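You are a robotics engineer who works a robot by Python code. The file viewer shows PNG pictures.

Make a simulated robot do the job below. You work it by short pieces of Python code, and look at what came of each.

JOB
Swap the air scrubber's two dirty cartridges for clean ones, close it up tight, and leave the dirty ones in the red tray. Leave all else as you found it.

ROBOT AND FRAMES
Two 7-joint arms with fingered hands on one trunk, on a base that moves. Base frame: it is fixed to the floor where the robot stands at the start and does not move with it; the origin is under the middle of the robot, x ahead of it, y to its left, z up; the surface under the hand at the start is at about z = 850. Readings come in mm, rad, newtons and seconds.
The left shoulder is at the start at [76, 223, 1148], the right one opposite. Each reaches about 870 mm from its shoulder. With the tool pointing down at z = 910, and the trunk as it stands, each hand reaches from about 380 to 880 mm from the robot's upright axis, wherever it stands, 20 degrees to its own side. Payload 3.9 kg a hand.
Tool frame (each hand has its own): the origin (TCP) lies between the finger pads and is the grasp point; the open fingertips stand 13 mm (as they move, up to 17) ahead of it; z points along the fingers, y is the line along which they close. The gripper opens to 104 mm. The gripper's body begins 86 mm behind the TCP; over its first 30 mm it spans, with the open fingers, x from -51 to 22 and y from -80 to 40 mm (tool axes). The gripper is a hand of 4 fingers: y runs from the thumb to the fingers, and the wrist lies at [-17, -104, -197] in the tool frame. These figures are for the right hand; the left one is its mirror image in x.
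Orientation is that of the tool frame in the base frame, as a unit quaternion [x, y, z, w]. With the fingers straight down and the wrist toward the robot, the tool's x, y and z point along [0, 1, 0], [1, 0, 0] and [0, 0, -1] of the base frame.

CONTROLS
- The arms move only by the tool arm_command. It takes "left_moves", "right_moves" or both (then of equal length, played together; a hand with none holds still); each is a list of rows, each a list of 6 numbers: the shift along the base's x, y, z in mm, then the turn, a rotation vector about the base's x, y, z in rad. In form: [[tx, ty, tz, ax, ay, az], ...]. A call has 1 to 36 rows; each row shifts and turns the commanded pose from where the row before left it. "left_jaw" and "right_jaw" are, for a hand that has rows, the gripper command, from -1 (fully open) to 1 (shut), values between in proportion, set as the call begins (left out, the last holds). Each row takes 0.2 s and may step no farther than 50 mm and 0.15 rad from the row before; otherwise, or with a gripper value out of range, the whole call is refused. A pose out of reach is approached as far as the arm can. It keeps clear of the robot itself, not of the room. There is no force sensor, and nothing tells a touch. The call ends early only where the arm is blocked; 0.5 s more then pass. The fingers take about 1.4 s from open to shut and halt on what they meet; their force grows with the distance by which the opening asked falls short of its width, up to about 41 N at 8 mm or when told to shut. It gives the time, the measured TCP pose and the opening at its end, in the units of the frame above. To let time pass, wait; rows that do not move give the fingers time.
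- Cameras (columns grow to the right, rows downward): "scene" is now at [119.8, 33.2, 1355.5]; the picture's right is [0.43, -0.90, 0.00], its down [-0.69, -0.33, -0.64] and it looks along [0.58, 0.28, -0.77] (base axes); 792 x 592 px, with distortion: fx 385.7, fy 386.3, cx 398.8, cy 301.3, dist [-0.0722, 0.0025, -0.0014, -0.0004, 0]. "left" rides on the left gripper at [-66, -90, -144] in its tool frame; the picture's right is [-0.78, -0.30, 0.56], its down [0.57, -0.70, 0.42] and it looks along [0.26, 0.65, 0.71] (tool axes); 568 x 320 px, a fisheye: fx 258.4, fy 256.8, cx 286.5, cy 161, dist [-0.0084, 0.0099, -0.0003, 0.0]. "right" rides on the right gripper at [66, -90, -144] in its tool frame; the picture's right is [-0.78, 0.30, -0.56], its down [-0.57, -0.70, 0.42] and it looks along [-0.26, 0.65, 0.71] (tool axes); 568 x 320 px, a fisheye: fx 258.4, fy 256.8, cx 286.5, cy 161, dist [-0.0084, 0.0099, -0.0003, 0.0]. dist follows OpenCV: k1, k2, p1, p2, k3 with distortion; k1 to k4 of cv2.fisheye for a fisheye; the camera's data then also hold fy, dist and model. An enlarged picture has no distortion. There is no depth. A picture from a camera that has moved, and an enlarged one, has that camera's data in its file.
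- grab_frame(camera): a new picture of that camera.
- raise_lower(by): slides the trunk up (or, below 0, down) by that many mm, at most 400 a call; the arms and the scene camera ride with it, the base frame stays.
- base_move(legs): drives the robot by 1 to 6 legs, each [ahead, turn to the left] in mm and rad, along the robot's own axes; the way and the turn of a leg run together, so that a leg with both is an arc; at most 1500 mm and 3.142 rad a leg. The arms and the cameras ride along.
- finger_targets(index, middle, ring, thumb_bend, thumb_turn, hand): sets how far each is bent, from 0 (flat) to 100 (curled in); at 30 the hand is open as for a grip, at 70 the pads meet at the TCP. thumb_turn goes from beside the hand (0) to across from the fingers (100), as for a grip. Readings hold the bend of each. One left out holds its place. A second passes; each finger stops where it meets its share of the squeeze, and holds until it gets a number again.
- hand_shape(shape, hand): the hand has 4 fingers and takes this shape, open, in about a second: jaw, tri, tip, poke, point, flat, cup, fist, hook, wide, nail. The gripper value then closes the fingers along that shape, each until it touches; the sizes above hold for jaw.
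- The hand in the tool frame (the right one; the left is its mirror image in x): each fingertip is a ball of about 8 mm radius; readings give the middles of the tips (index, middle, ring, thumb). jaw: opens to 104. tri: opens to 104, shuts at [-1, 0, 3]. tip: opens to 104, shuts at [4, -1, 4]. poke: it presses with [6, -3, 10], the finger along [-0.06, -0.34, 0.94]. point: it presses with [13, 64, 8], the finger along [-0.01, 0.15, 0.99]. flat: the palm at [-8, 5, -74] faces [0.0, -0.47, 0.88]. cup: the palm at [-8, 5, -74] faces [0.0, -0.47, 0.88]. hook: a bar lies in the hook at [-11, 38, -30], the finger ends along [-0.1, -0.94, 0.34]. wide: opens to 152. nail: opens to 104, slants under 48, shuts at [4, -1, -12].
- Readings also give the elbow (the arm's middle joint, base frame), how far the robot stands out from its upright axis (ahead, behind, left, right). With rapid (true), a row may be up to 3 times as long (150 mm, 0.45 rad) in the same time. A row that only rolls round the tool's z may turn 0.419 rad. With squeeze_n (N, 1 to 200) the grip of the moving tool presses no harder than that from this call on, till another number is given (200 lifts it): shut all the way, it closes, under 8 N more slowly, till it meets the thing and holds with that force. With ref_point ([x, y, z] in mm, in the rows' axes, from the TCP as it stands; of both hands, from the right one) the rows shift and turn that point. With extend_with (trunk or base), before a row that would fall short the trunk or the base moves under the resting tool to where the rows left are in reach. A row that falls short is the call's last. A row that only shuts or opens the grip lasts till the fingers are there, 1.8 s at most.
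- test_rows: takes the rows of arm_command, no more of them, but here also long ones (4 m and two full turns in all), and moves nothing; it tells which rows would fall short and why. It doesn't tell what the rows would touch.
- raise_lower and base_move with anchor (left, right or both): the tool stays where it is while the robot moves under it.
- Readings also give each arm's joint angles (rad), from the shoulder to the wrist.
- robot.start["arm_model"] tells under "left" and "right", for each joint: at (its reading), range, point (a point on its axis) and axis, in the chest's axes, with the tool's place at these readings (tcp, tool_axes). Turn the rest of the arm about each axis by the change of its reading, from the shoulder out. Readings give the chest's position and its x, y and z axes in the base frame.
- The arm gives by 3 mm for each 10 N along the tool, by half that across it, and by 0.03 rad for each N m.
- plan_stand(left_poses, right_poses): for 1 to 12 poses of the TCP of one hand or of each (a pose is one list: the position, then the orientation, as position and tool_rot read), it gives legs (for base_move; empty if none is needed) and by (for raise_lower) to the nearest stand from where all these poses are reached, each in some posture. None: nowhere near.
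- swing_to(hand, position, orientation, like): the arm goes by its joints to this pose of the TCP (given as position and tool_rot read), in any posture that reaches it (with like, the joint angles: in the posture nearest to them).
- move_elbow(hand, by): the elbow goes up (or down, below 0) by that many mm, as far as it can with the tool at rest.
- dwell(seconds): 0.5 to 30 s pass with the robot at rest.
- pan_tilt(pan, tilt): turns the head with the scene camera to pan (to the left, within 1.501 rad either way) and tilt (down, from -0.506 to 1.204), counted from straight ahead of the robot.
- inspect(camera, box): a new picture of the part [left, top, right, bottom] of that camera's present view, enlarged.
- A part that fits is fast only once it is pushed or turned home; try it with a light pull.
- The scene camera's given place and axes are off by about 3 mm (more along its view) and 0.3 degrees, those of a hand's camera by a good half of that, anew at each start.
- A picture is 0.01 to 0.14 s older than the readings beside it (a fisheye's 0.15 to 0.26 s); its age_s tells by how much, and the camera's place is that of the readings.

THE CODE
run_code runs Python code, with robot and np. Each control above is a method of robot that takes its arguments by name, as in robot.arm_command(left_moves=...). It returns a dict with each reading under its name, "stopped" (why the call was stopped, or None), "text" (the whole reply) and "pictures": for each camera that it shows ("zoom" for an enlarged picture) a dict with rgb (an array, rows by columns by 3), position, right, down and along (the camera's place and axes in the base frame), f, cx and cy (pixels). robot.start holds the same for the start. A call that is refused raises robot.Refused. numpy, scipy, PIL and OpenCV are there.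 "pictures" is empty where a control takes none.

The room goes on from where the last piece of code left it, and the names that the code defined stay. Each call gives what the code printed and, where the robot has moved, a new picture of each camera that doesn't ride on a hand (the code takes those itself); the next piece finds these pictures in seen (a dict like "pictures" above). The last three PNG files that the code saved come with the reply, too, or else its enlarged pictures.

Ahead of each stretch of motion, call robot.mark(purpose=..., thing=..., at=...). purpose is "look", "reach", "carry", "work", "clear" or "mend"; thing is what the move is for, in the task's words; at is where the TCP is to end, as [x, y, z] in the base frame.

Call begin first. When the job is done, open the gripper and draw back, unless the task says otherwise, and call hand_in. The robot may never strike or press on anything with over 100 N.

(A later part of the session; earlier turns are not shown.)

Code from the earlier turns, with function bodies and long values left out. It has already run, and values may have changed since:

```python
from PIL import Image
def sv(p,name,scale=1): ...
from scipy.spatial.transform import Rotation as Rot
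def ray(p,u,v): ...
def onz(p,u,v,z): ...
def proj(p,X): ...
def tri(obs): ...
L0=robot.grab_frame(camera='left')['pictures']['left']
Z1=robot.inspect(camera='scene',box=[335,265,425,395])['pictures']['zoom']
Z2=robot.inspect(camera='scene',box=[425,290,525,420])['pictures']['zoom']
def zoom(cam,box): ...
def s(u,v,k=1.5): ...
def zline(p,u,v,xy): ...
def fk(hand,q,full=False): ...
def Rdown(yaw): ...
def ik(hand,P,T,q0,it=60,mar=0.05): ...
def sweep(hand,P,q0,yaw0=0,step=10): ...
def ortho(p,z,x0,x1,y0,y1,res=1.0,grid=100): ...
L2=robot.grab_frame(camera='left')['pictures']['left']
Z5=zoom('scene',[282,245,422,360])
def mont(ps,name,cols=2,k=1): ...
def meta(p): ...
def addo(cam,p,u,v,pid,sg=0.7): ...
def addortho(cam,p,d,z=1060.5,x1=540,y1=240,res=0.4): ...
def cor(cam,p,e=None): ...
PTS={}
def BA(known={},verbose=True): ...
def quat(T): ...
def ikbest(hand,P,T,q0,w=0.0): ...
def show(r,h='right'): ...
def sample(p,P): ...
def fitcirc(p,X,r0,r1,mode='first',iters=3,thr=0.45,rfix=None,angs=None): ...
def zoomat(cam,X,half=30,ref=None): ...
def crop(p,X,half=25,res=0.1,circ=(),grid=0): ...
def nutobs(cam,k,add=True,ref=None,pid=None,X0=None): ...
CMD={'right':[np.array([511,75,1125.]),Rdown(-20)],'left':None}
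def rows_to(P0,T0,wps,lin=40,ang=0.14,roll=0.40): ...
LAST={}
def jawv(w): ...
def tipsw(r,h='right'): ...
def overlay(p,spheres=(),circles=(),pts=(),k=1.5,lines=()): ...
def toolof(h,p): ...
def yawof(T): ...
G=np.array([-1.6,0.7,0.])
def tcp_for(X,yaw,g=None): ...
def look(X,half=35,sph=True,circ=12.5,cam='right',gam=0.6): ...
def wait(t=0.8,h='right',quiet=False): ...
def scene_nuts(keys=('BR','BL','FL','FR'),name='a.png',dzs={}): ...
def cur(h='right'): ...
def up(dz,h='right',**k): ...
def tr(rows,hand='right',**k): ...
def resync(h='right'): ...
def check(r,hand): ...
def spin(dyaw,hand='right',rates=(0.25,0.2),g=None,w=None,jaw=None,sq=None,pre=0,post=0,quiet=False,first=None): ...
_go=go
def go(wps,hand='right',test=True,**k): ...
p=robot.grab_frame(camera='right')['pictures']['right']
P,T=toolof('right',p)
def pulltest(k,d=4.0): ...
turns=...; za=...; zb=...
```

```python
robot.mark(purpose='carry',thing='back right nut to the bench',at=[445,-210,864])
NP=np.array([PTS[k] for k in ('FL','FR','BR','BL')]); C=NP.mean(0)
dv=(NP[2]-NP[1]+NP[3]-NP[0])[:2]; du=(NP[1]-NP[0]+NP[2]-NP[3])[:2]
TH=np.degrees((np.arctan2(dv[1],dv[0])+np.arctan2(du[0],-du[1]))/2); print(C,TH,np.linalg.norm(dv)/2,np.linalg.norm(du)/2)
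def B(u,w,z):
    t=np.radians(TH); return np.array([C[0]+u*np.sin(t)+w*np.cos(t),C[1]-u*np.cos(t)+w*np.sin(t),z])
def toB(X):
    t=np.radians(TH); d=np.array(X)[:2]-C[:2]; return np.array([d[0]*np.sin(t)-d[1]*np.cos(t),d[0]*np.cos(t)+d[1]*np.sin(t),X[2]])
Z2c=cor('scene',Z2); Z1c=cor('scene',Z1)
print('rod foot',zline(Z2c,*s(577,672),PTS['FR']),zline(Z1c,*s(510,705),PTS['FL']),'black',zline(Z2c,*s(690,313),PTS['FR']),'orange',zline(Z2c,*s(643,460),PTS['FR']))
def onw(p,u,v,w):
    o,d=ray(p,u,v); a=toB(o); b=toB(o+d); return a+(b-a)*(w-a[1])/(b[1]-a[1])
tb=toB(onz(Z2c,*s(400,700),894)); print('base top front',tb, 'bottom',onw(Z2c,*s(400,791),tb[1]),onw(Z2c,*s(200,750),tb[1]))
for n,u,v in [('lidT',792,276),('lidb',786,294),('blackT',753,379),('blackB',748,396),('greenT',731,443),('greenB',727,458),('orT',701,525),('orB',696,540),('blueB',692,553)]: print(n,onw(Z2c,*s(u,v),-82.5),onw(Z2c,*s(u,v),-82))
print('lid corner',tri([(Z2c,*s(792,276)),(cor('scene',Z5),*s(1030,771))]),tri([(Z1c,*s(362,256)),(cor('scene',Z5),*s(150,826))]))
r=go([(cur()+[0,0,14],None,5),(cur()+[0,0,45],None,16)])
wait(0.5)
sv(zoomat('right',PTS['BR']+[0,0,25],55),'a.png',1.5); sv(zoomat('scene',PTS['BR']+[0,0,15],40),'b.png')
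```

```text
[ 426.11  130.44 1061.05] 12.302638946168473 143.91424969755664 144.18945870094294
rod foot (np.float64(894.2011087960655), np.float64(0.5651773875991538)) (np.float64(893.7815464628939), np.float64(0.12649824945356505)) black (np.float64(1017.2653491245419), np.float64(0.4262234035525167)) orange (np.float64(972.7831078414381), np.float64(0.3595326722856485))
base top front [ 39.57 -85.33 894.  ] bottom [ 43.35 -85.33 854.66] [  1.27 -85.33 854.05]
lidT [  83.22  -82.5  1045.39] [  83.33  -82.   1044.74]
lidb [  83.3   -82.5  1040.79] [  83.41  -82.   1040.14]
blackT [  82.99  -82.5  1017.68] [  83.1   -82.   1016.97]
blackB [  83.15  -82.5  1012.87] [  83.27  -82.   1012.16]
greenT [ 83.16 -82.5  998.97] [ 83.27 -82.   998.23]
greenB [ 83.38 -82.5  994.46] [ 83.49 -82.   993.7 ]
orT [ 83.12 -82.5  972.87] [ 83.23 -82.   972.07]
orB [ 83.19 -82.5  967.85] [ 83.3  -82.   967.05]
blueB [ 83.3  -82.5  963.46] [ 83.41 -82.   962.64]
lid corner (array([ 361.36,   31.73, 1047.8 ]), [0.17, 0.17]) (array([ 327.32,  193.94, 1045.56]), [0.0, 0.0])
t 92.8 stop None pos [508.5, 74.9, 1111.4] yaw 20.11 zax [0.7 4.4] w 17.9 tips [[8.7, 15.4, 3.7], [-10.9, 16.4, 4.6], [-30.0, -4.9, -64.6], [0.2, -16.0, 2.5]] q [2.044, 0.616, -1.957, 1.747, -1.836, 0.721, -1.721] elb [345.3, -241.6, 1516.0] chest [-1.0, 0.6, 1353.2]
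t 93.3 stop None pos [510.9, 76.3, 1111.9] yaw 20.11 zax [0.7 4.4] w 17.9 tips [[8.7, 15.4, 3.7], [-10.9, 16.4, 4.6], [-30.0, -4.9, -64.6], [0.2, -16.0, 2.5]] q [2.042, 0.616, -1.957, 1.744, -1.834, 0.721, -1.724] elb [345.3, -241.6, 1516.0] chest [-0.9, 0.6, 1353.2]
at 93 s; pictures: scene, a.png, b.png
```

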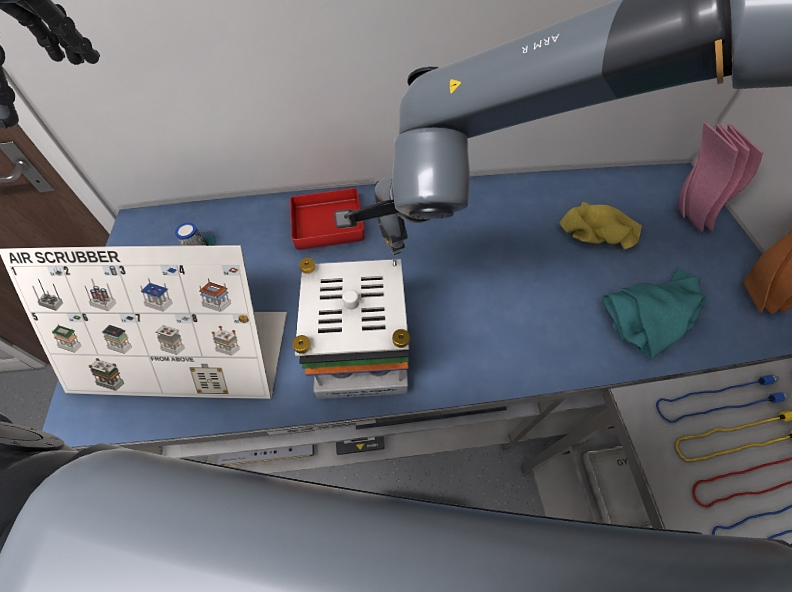

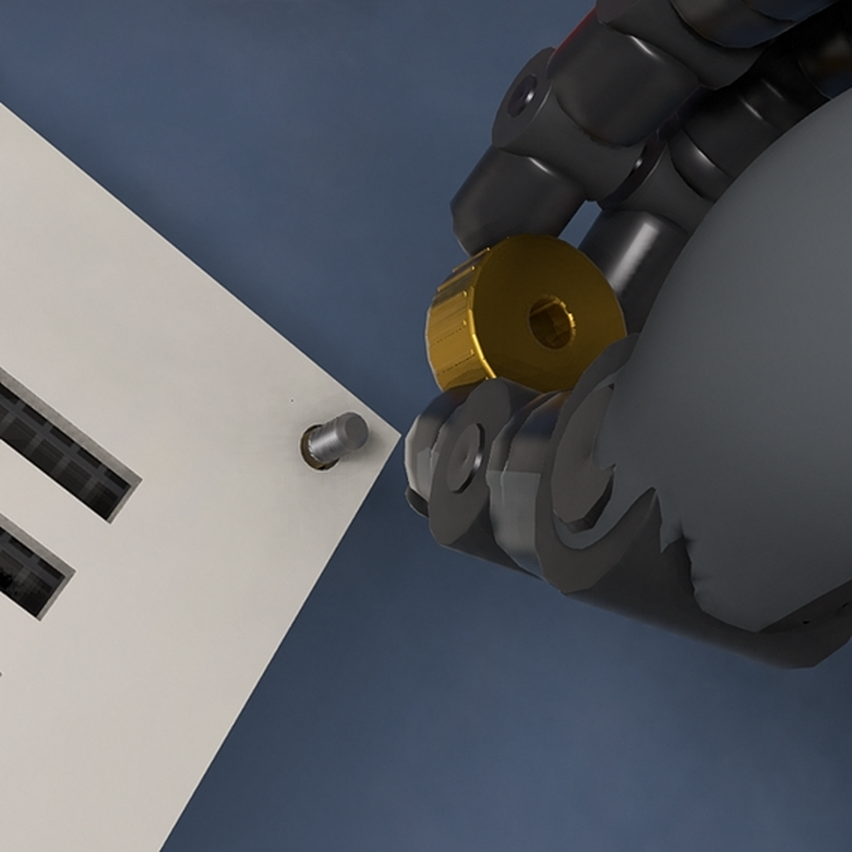

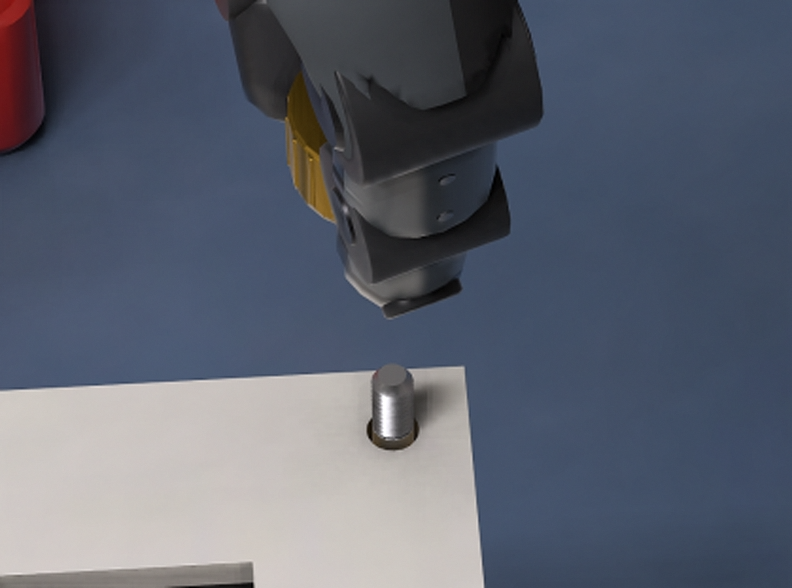

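```python
def path(keys,hand='right',lin=40,ang=0.145):
    # keys: list of (pos, yaw unwrapped, [lin]) ; smooth the corners, return waypoints one per row
    P0,T0=CMD[hand]; y0=keys[0][1]
    assert abs((yawof(T0)-y0+180)%360-180)<0.5,(yawof(T0),y0)
    Q=[np.r_[P0,y0]]
    for k in keys[1:]:
        q=np.r_[k[0],k[1]]; d=q-Q[-1]; l=k[2] if len(k)>2 else lin
        n=max(1,int(np.ceil(np.linalg.norm(d[:3])/l-1e-6)),int(np.ceil(abs(np.radians(d[3]))/ang-1e-6)))
        q0=Q[-1].copy(); Q+=[q0+d*(i+1)/n for i in range(n)]
    Q=np.array(Q); S=Q.copy(); S[1:-1]=0.25*Q[:-2]+0.5*Q[1:-1]+0.25*Q[2:]
    return [(q[:3],float(q[3]),50) for q in S[1:]]
def fly(keys,hand='right',dry=False,**k):
    w=path(keys,hand,k.pop('lin',40))
    if dry:
        rows,_,_=rows_to(*CMD[hand],w[:36],50,0.15); return len(w),tr(rows,hand)[1]
    while len(w)>36-k.get('pre',0)-k.get('post',0):
        go(w[:30],hand,ang=0.15,quiet=True,**{a:b for a,b in k.items() if a in('w','jaw','sq','pre')}); w=w[30:]; k.pop('pre',None)
    return go(w,hand,ang=0.15,**k)
NPARK={'BR':B(380,-58,0),'BL':B(320,-58,0),'FL':B(260,-58,0),'FR':B(200,-58,0)}
X=NPARK['BR']
keys=[(None,380),(B(260,10,1105),260),(tcp_for(X+[0,0,905],165),165),(tcp_for(X+[0,0,872],150),150,16)]
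print(fly(keys,dry=True))
r=fly(keys)
wait(0.6)
sv(zoomat('right',X+[0,0,865],55),'a.png',1.5); sv(zoomat('scene',X+[0,0,865],60),'b.png')
```

```text
(30, 'every row is in reach\nright fingertips at the last pose, as now bent (base frame): [[432.0, -254.0, 869.0], [441.0, -237.0, 869.0], [469.0, -231.0, 937.0], [464.0, -263.0, 870.0]]')
t 99.7 stop None pos [450.0, -253.0, 873.1] yaw 150.10 zax [ 1.  -1.7] w 16.8 tips [[8.7, 15.4, 3.7], [-10.9, 16.4, 4.6], [-30.0, -4.9, -64.6], [1.2, -17.3, 3.0]] q [1.229, 0.908, -2.103, 1.129, -0.644, 1.194, 0.499] elb [322.5, -385.2, 1309.4] chest [1.0, -0.8, 1349.0]
t 100.3 stop None pos [450.4, -253.3, 873.6] yaw 150.10 zax [ 1.  -1.7] w 16.8 tips [[8.7, 15.4, 3.7], [-10.9, 16.4, 4.6], [-30.0, -4.9, -64.6], [1.2, -17.3, 3.0]] q [1.229, 0.908, -2.101, 1.127, -0.642, 1.197, 0.499] elb [322.5, -385.2, 1309.4] chest [0.9, -0.6, 1349.0]
at 100 s; pictures: scene, a.png, b.png
```

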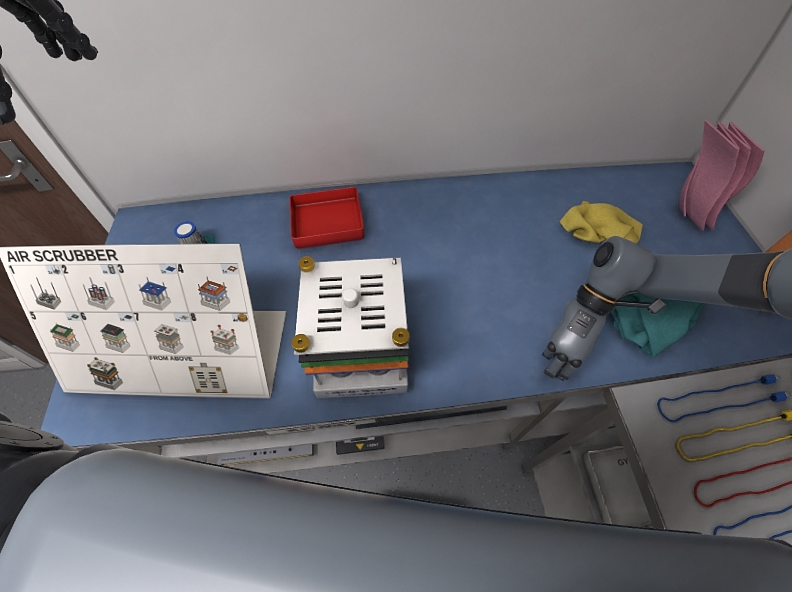

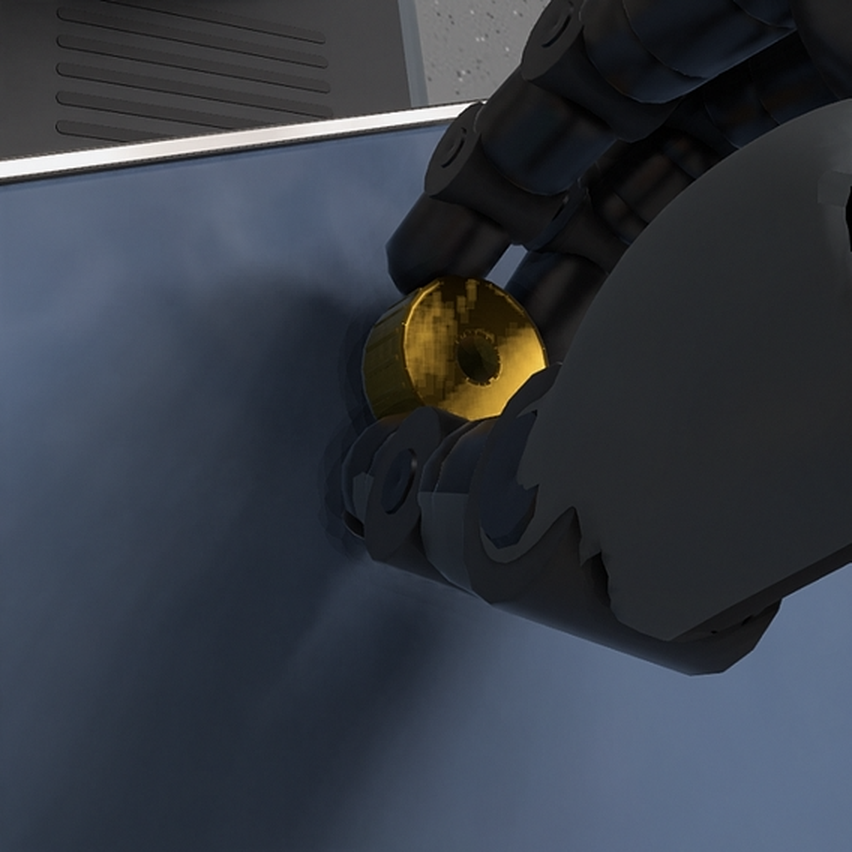

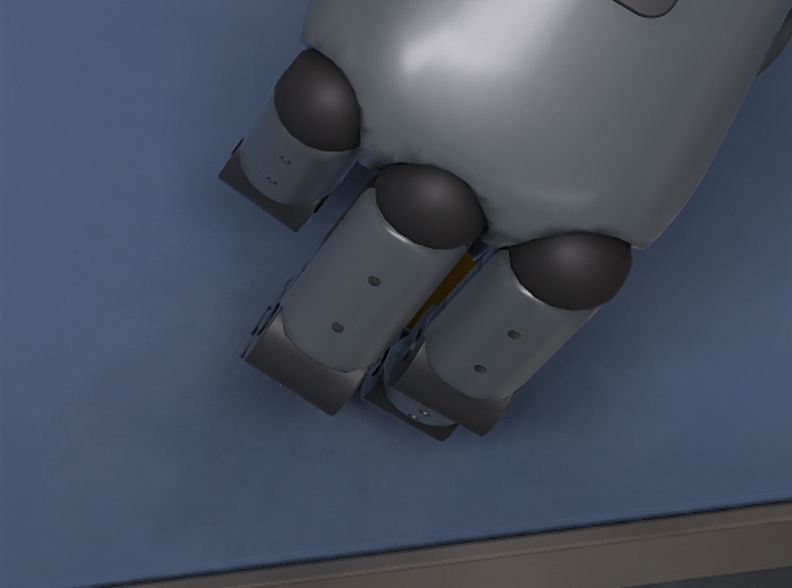

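```python
za=cor('right',zoomat('right',X+[0,0,865],55)); zb=cor('scene',zoomat('scene',X+[0,0,865],60))
for zz in (846,850,854):
    a1,a2=toB(onz(za,*s(0,184),zz)),toB(onz(za,*s(440,125),zz)); b1,b2=toB(onz(zb,400,550,zz)),toB(onz(zb,780,502,zz))
    print(zz,a1,a2,b1,b2, a1[1]-(b1[1]+(a1[0]-b1[0])*(b2[1]-b1[1])/(b2[0]-b1[0])))
```

```text
846 [ 428.02 -101.78  846.  ] [ 347.42 -105.89  846.  ] [ 374.96 -103.22  846.  ] [451.18 -98.95 846.  ] -1.5360519919791642
850 [ 429.49 -100.28  850.  ] [ 350.77 -104.3   850.  ] [ 373.12 -104.5   850.  ] [ 448.91 -100.25  850.  ] 1.0578129242346677
854 [430.95 -98.79 854.  ] [ 354.12 -102.7   854.  ] [ 371.28 -105.78  854.  ] [ 446.64 -101.56  854.  ] 3.6516778404484853
at 100 s; pictures: 231_zoom.png, 233_zoom.png
```

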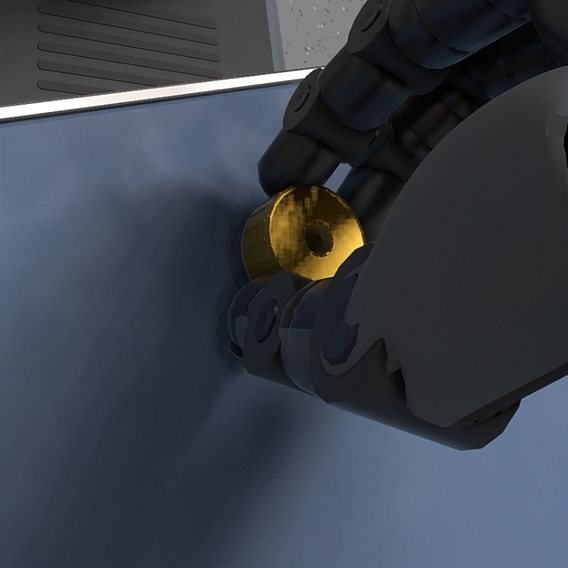

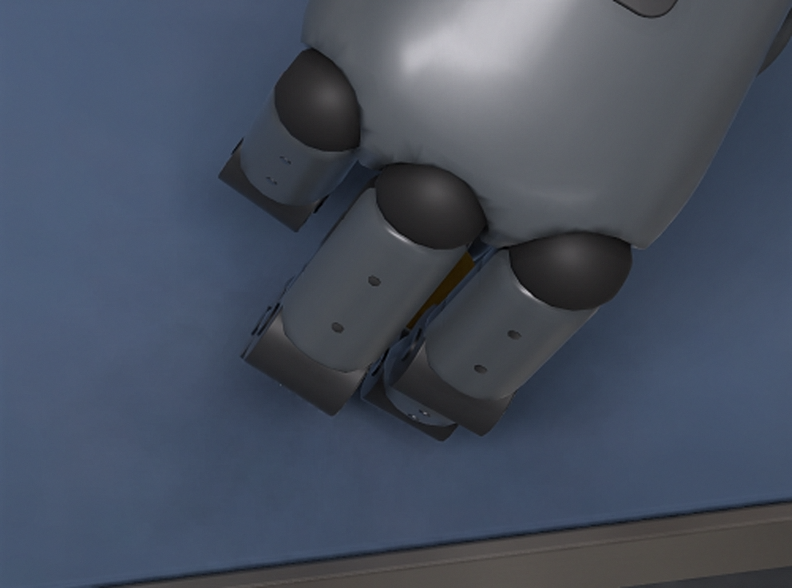

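```python
r=go([(tcp_for(X+[0,0,862],150),150,4)],post=1)
za=zoomat('right',X+[0,0,865],45)
robot.mark(purpose='clear',thing='back right nut',at=[450,-253,900])
r=go([],w=36)
wait(0.5)
zb=zoomat('right',X+[0,0,865],45)
mont([za,zb],'a.png',2,1.5)
```

```text
t 101.2 stop None pos [450.7, -254.5, 861.7] yaw 150.10 zax [ 1.  -1.7] w 16.9 tips [[8.7, 15.4, 3.7], [-10.9, 16.4, 4.6], [-30.0, -4.9, -64.6], [1.2, -17.3, 3.0]] q [1.208, 0.885, -2.1, 1.094, -0.637, 1.194, 0.487] elb [324.9, -381.1, 1301.8] chest [0.7, -0.4, 1349.0]
t 102.5 stop None pos [450.7, -254.6, 861.6] yaw 150.10 zax [ 1.  -1.7] w 37.4 tips [[9.1, 26.6, 4.7], [-10.9, 26.0, 4.1], [-30.3, -7.1, -55.2], [0.0, -28.8, 2.3]] q [1.208, 0.885, -2.1, 1.094, -0.637, 1.194, 0.487] elb [324.9, -381.1, 1301.8] chest [0.8, -0.4, 1349.0]
t 103.0 stop None pos [450.7, -254.5, 861.7] yaw 150.10 zax [ 1.  -1.7] w 36.1 tips [[9.1, 26.6, 4.7], [-10.9, 26.0, 4.1], [-29.8, -6.3, -53.7], [0.6, -26.8, 2.9]] q [1.208, 0.885, -2.1, 1.094, -0.639, 1.194, 0.489] elb [324.9, -381.1, 1301.8] chest [0.8, -0.4, 1349.0]
at 103 s; pictures: scene, a.png
```

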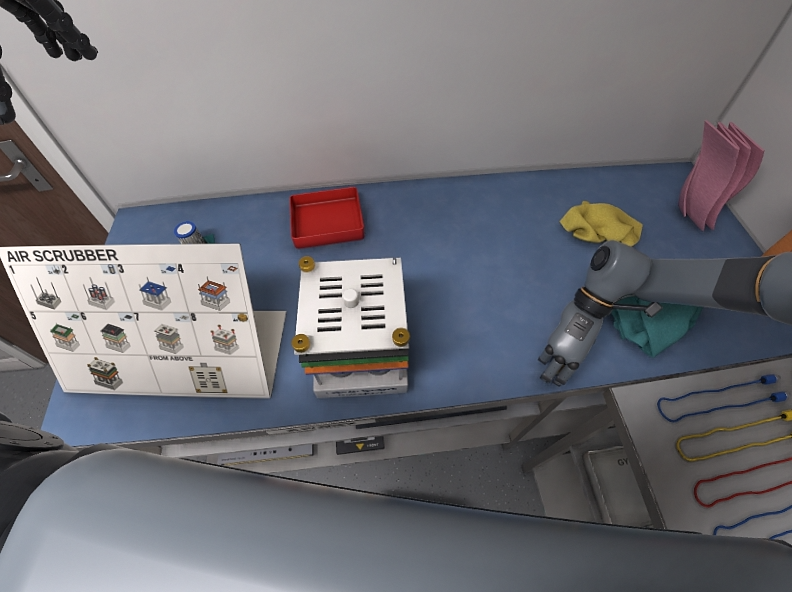

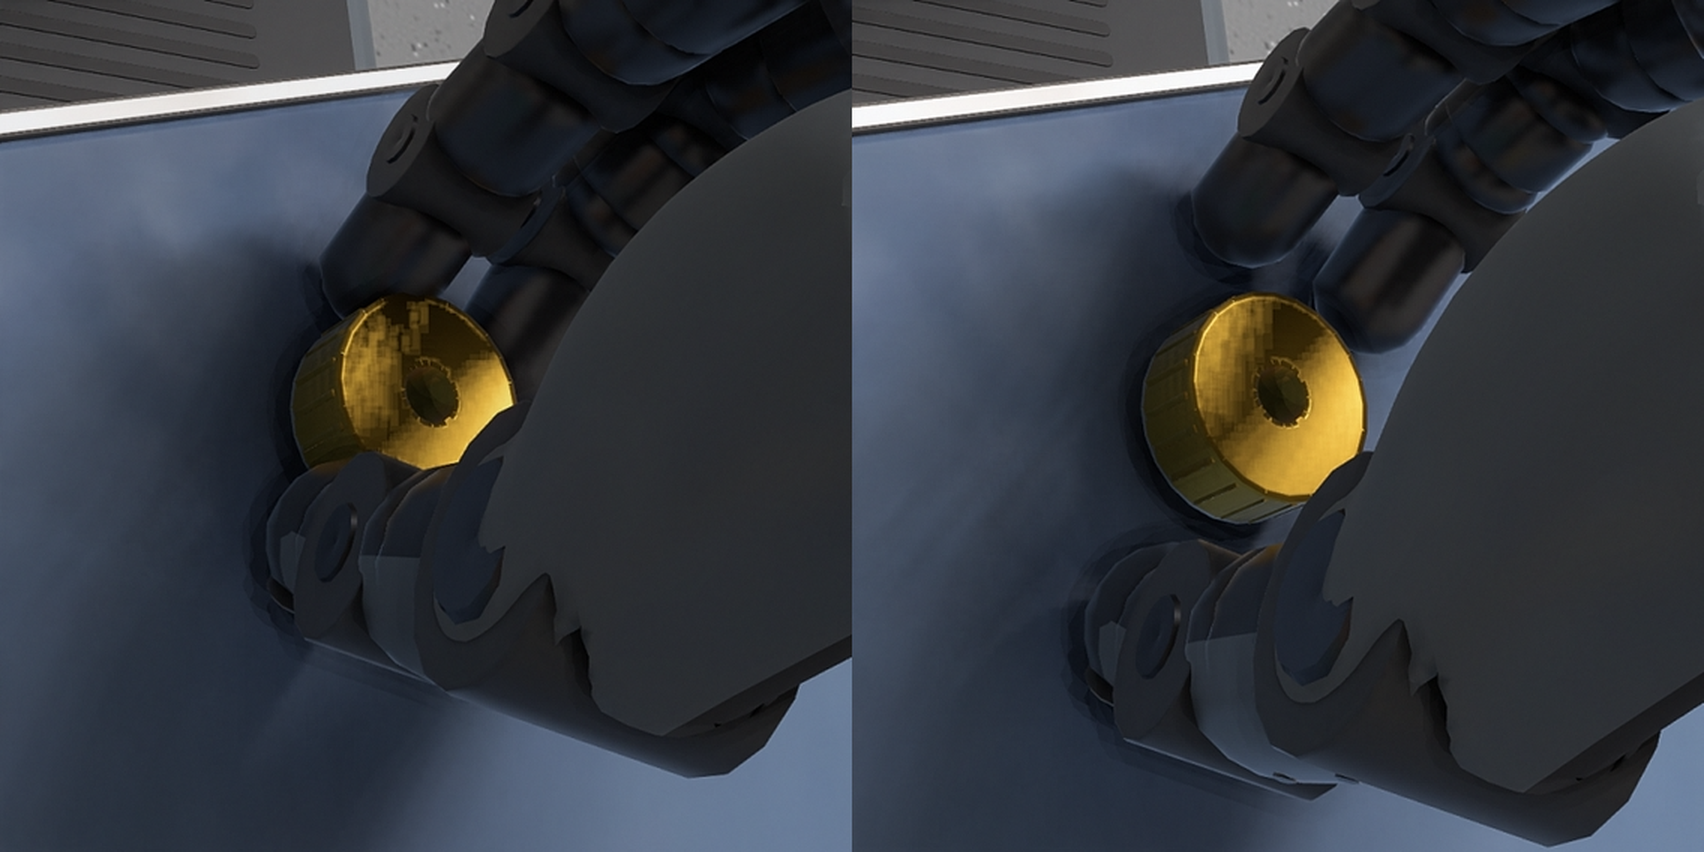

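```python
def longrows(keys,hand='right'):
    P=CMD[hand][0]; y=keys[0][1]; rows=[]
    for k in keys[1:]:
        d=np.r_[np.array(k[0])-P,0,0,np.radians(k[1]-y)]; n=max(1,int(np.ceil(abs(d[5])/0.53)))
        rows+=[list(d/n)]*n; P=np.array(k[0]); y=k[1]
    return rows
for k in ('BL','FL','FR'):
  for y0 in (20,60,100):
    N=np.r_[PTS[k][:2],1060]
    keys=[(None,150),(cur()+[0,0,50],150),(B(180,20,1110),(150+y0)/2),(N+[0,0,45],y0),(N,y0)]
    n0=len(longrows(keys)); rows=longrows(keys+[(N,y0+360)])
    bad,t=tr(rows); print(k,y0,n0,None if bad is None else y0+(bad-n0-1)*30,t[:230].split('\n')[0])
```

```text
BL 20 8 -40 right hand would fall short: row 7, 13, 14, 15, 16, 17, 18, 19 (row 7: the arm would meet the robot's body; short by 69.0 mm and 0.297 rad; another posture of the arm reaches the last pose; with extend_with the robot looks for a p
BL 60 6 120 right hand would fall short: row 9, 10, 11, 12, 13, 14, 15, 16, 17, 18 (row 9: the arm would meet the robot's body; short by 0.0 mm and 0.07 rad; another posture of the arm reaches the last pose; with extend_with the robot looks f
BL 100 4 130 right hand would fall short: row 6, 7, 8, 9, 10, 11, 12 (row 6: the arm would meet the robot's body; short by 0.0 mm and 0.262 rad; another posture of the arm reaches the last pose; with extend_with the robot looks for a place fro
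FL 20 8 -40 right hand would fall short: row 7, 16, 17, 18, 19, 20 (row 7: the arm would meet the robot's body; short by 37.0 mm and 0.157 rad; another posture of the arm reaches the last pose; with extend_with the robot looks for a place fro
FL 60 6 210 right hand would fall short: row 12, 13, 14, 15, 16, 17, 18 (row 12: the arm would meet the robot's body; short by 0.0 mm and 0.454 rad; another posture of the arm reaches the last pose; with extend_with the robot looks for a plac
FL 100 4 220 right hand would fall short: row 9, 10, 11, 12, 13, 14, 15 (row 9: the arm would meet the robot's body; short by 0.0 mm and 0.454 rad; another posture of the arm reaches the last pose; with extend_with the robot looks for a place 
FR 20 8 None every row is in reach
FR 60 6 None every row is in reach
FR 100 4 None every row is in reach
at 103 s; pictures: scene
```

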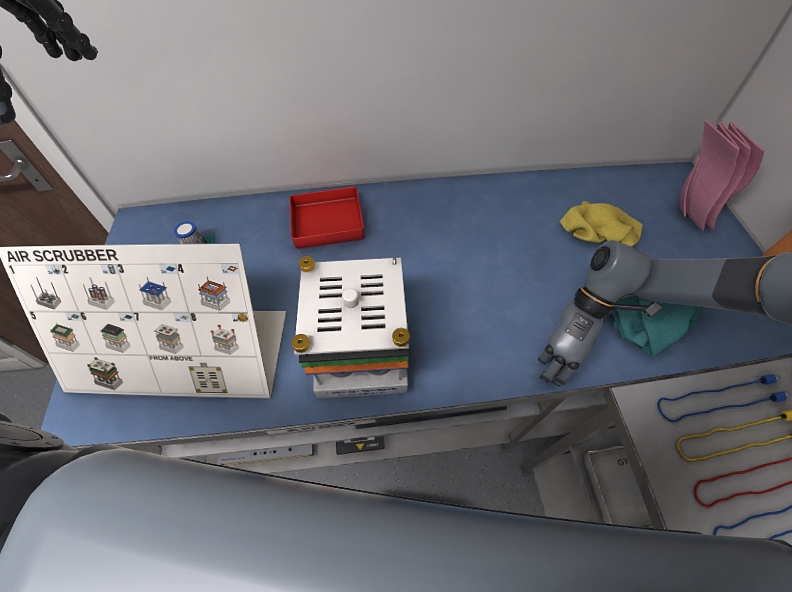

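```python
def approach_nut(k,y_from,y0,z=1059.8,via=None,dry=False):
    N=np.r_[PTS[k][:2],z]; via=B(175,toB(N)[1]*0.6,1105) if via is None else via
    ym=y0+0.35*(y_from-y0)
    keys=[(None,y_from),(cur()+[0,0,40],y_from,25),(via,ym),(tcp_for(N+[0,0,40],y0),y0),(tcp_for(N+[0,0,10],y0),y0,15),(tcp_for(N,y0),y0,5)]
    return fly(keys,dry=dry,**({} if dry else dict(w=38)))
robot.mark(purpose='reach',thing='front right nut of the air scrubber',at=[371,45,1060])
print(approach_nut('FR',150,40,dry=True))
r=approach_nut('FR',150,40)
wait(0.5,quiet=True)
a=look(PTS['FR'],40); nutobs('right','FR',False)
print(tr([[0,0,0,0,0,2*np.pi/26]]*26)[1][:200])
Image.fromarray(a).save('a.png')
```

```text
(20, 'every row is in reach\nright fingertips at the last pose, as now bent (base frame): [[383.0, 69.0, 1057.0], [396.0, 54.0, 1057.0], [383.0, 18.0, 1115.0], [349.0, 28.0, 1058.0]]')
t 107.5 stop None pos [370.1, 43.6, 1060.5] yaw 40.05 zax [-1.7 -3.6] w 37.4 tips [[8.8, 26.4, 3.4], [-11.2, 26.8, 3.6], [-29.8, -6.3, -53.7], [0.6, -26.8, 2.9]] q [2.238, 0.564, -2.445, 2.379, 0.12, -0.613, 2.466] elb [322.5, -221.6, 1549.9] chest [-0.1, 0.6, 1351.6]
tool [ 370.62   47.37 1058.95] yaw 40.26 [-2.34 -3.25] cmd [ 369.88   45.54 1059.8 ]
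right FR [ 371.88   46.2  1060.75] d [0.43 1.43 0.  ] r 11.99 inl 0.71
every row is in reach
right fingertips at the last pose, as now bent (base frame): [[384.0, 70.0, 1057.0], [397.0, 55.0, 1057.0], [383.0, 18.0, 1115.0], [349.0, 28.0, 1058.0]]
at 108 s; pictures: scene, a.png
```

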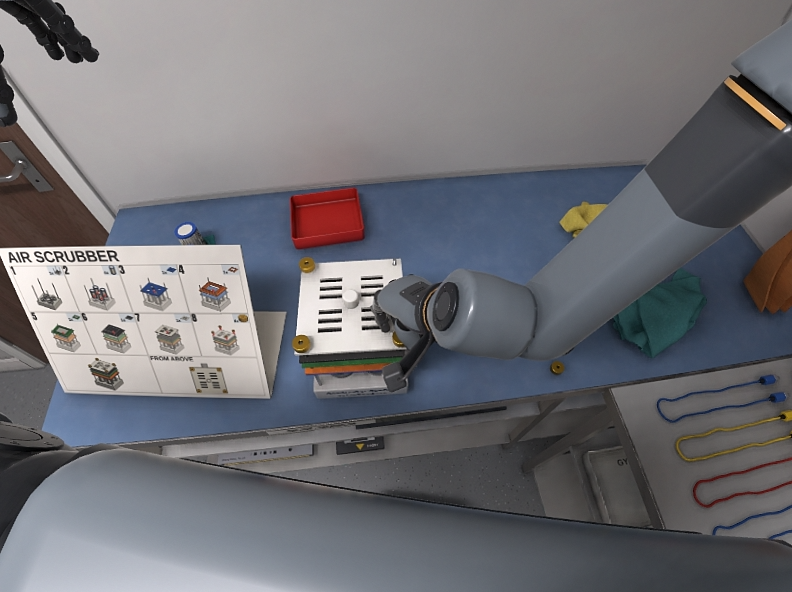

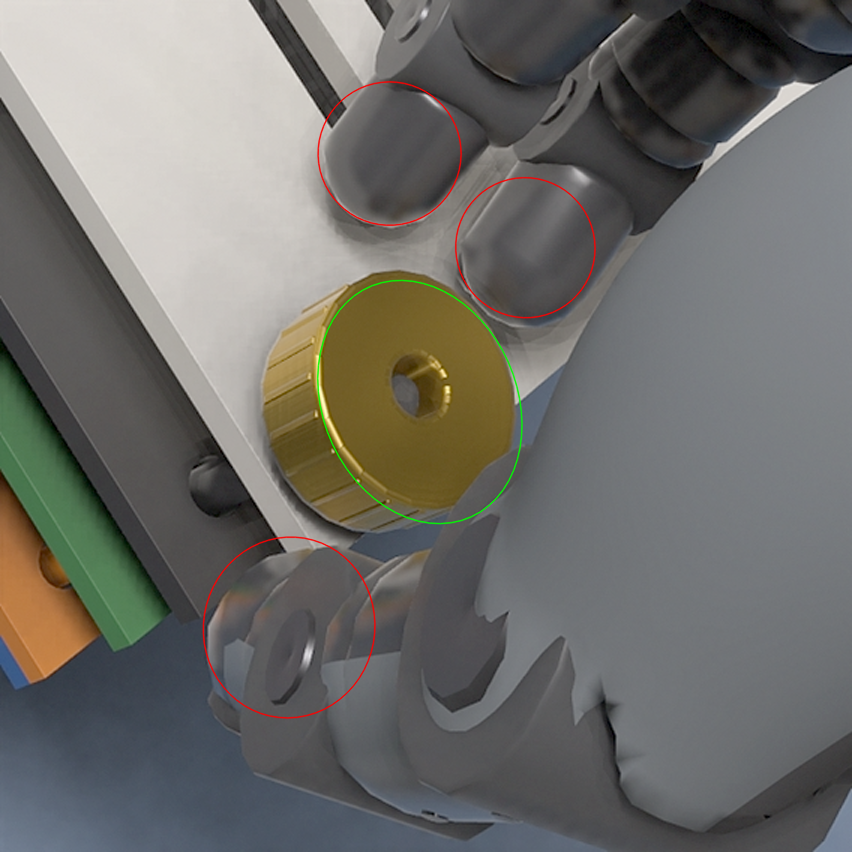

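```python
robot.mark(purpose='work',thing='unscrew the front right nut',at=[371,45,1064])
za=zoomat('right',PTS['FR'],45)
r=go([],jaw=1,sq=15)
r=spin(360)
r=go([],w=30,quiet=True)
wait(0.5,quiet=True)
zb=zoomat('right',PTS['FR'],45)
mont([za,zb],'a.png',2,1.5)
scene_nuts(('FR','BL','FL'),'b.png',dzs={'FR':1})
```

```text
t 109.3 stop None pos [370.1, 43.4, 1060.3] yaw 40.20 zax [-3.5 -2.8] w 17.9 tips [[7.3, 16.1, 4.3], [-10.9, 15.5, 4.2], [-30.4, -6.8, -56.9], [-1.3, -17.2, 2.3]] q [2.236, 0.564, -2.447, 2.379, 0.119, -0.611, 2.466] elb [322.5, -221.6, 1549.9] chest [-0.0, 0.2, 1351.5]
t 115.0 stop None pos [370.0, 43.9, 1060.7] yaw 40.61 zax [ 1.  -2.7] w 17.2 tips [[7.8, 15.2, 4.8], [-11.4, 15.2, 4.7], [-30.2, -3.9, -64.9], [-1.3, -17.2, 2.3]] q [2.227, 0.548, -2.093, 2.213, -2.349, 0.593, -1.208] elb [322.9, -208.0, 1555.7] chest [-0.1, 0.3, 1352.1]
FR dxy [-0.99  1.85] dz -0.36 lat 1.93 r 10.81 inl 0.37
BL dxy [-0.07 -0.03] dz -0.08 lat 0.05 r 12.07 inl 0.71
FL dxy [0.19 0.08] dz 0.33 lat 0.10 r 12.10 inl 0.78
at 117 s; pictures: scene, a.png, b.png
```

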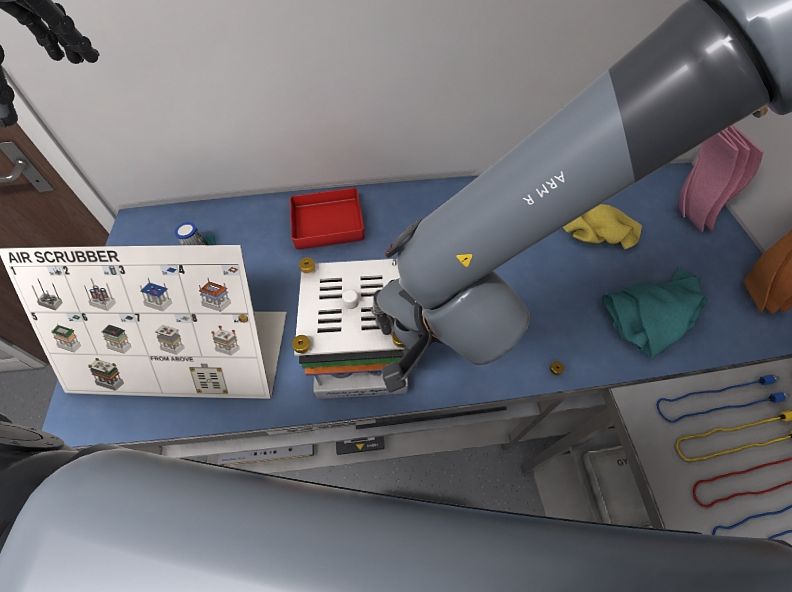

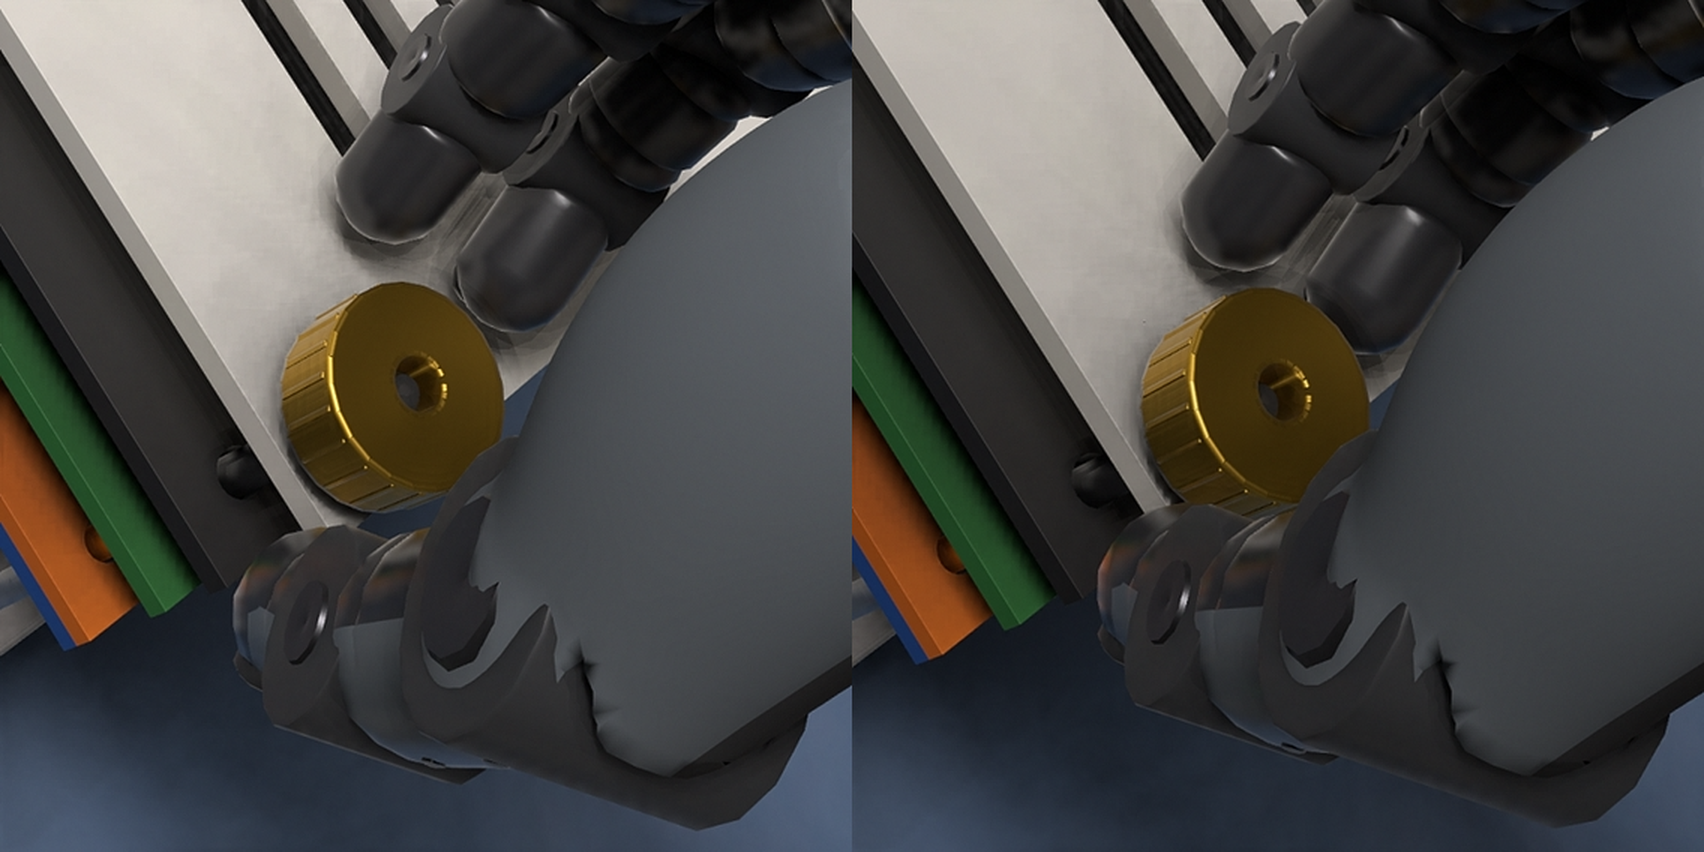

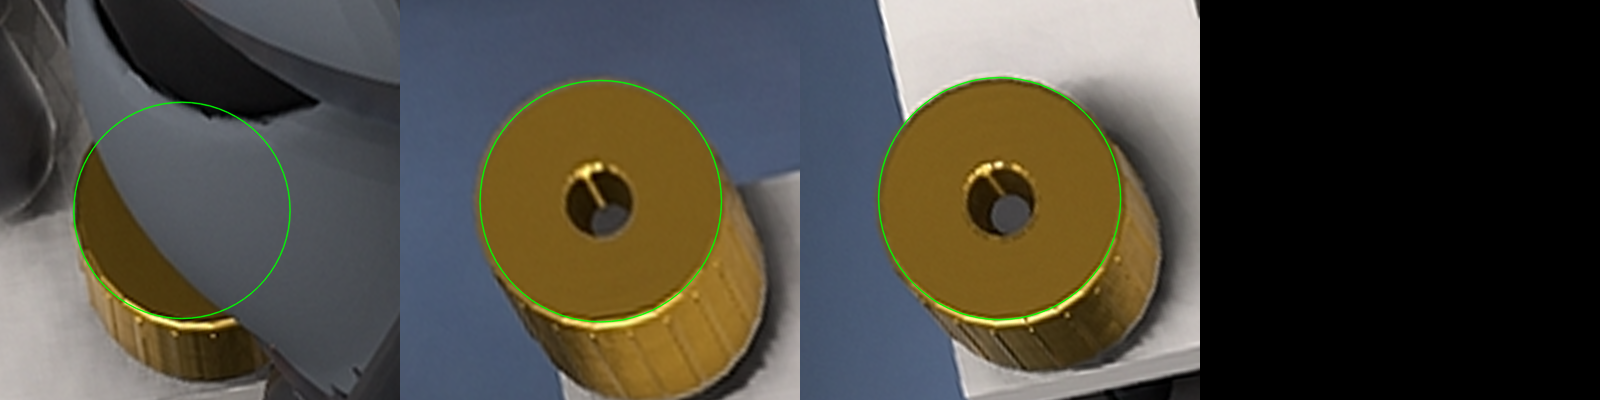

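```python
def strokes(n,deg=360,opened=False,dz=1.0,sq=10):
    for i in range(n):
        if not (opened and i==0): go([],w=30,quiet=True)
        spin(-deg,rates=(0.35,0.3,0.25,0.2),first=(0,0,dz),quiet=True)
        r=go([],jaw=1,sq=sq,quiet=True); w0=r['right_gripper_width']
        r=spin(deg,post=1,quiet=True); print('stroke',i,'w',w0,r['right_gripper_width'],r['right_position'],r['time_s'])
strokes(3,opened=True)
za=zoomat('right',PTS['FR']+[0,0,5],45)
dz,dzc=pulltest('FR')
zb=zoomat('right',PTS['FR']+[0,0,5],45)
mont([za,zb],'a.png',2,1.5)
```

```text
stroke 0 w 16.3 16.3 [370.0, 44.5, 1061.4] 128.5
stroke 1 w 19.9 16.8 [369.2, 46.7, 1063.5] 141.5
stroke 2 w 18.1 18.1 [370.2, 45.2, 1064.2] 154.2
pull: hand rose 4.4 / cam 4.8 of 4.0, w 19.1
at 155 s; pictures: scene, a.png
```

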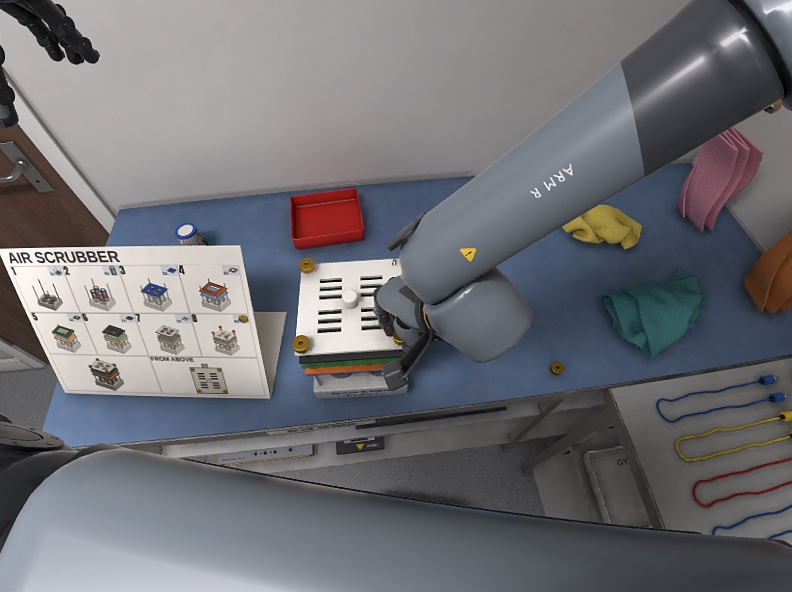

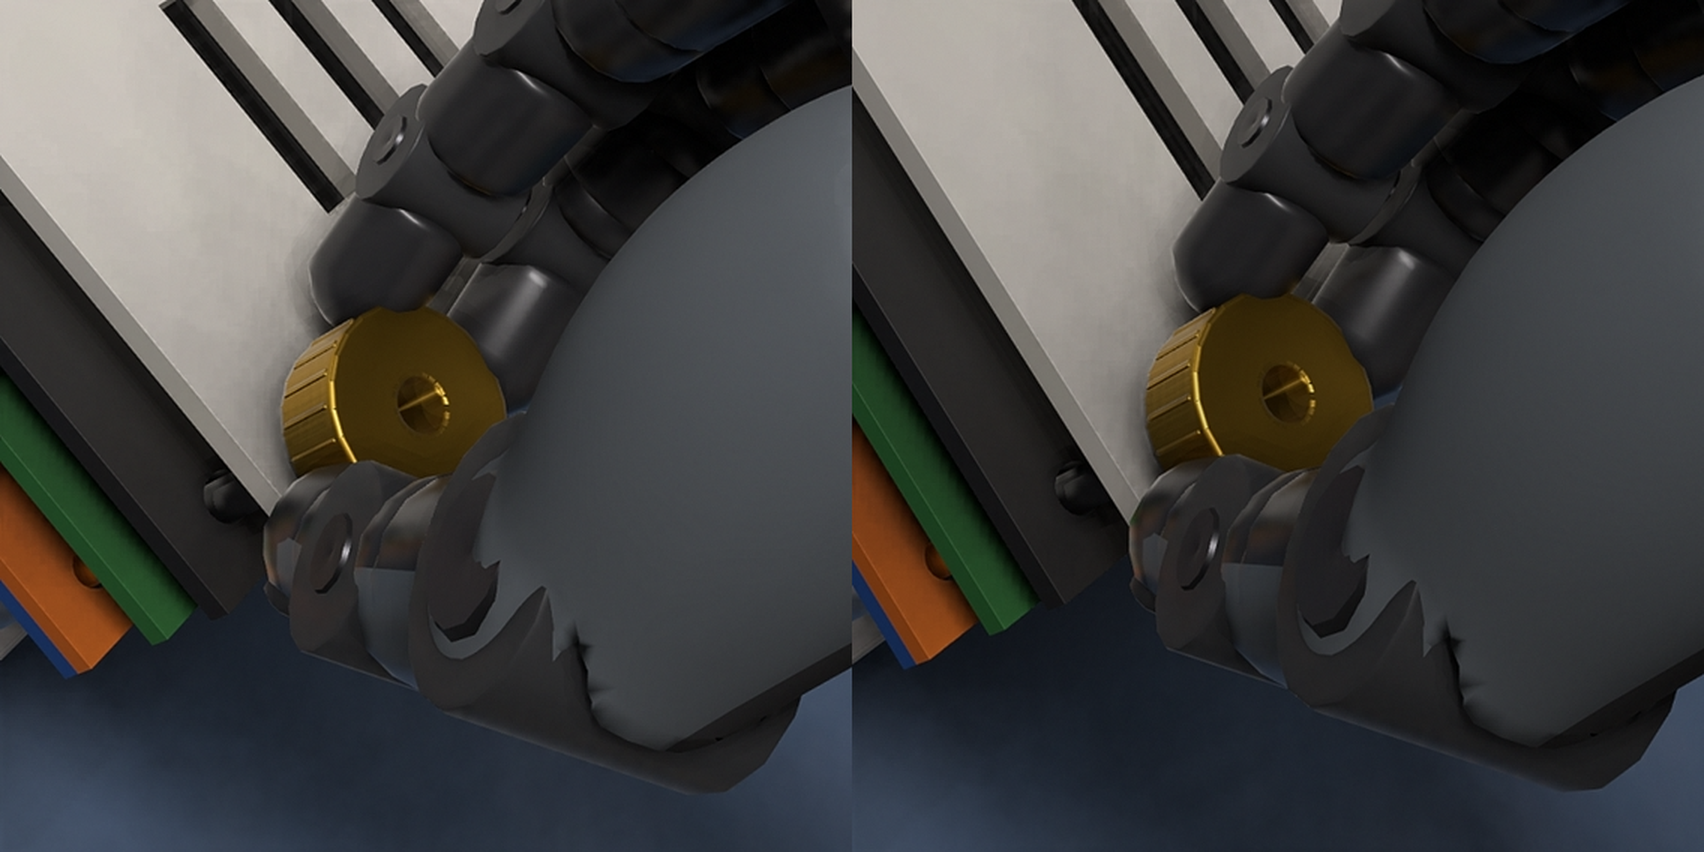

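```python
NPARK={'BR':B(380,-58,0),'FR':B(320,-58,0),'FL':B(260,-58,0),'BL':B(200,-58,0)}
def park_nut(k,y_from,y1=150,dry=False):
    X=NPARK[k]; u=toB(X)[0]
    keys=[(None,y_from),(cur()+[0,0,12],y_from,6),(cur()+[0,0,42],y_from-8,16),(B(max(u-50,215),0,1105),250),(tcp_for(X+[0,0,900],y1+12),y1+12),(tcp_for(X+[0,0,872],y1),y1,16),(tcp_for(X+[0,0,862],y1),y1,4)]
    if dry: return fly(keys,dry=True), tr(longrows(keys))[1][:200]
    robot.mark(purpose='carry',thing=k+' nut to the bench',at=[float(X[0]),float(X[1]),862.])
    r=fly(keys,post=1)
    robot.mark(purpose='clear',thing=k+' nut',at=[float(X[0]),float(X[1]),900.])
    r=go([],w=36,quiet=True)
print(park_nut('FR',400,dry=True))
park_nut('FR',400)
sv(zoomat('right',NPARK['FR']+[0,0,865],80),'a.png',1.5)
Image.fromarray(ortho(cor('left',L2),300,-350,450,-400,500,1.0)).save('b.png')
print('estop',tri([(cor('left',L0),1043/2,583/2),(cor('left',L2),1019/2,579/2)]))
```

```text
((38, 'every row is in reach\nright fingertips at the last pose, as now bent (base frame): [[419.0, -195.0, 867.0], [428.0, -178.0, 866.0], [455.0, -171.0, 934.0], [453.0, -203.0, 868.0]]'), 'every row is in reach\nright fingertips at the last pose, as now bent (base frame): [[420.0, -196.0, 860.0], [429.0, -179.0, 859.0], [455.0, -172.0, 927.0], [453.0, -204.0, 861.0]]')
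t 163.3 stop None pos [436.3, -195.1, 864.6] yaw 150.83 zax [-0.7 -2.7] w 16.1 tips [[7.8, 13.8, 4.2], [-10.9, 15.4, 4.1], [-29.6, -4.5, -64.1], [-0.5, -17.1, 2.7]] q [1.267, 0.805, -2.154, 1.187, -0.599, 1.098, 0.581] elb [340.2, -359.7, 1313.3] chest [1.3, 0.3, 1354.0]
estop (array([148.98, 125.73, 298.25]), [0.96, 0.96])
at 165 s; pictures: scene, a.png, b.png
```

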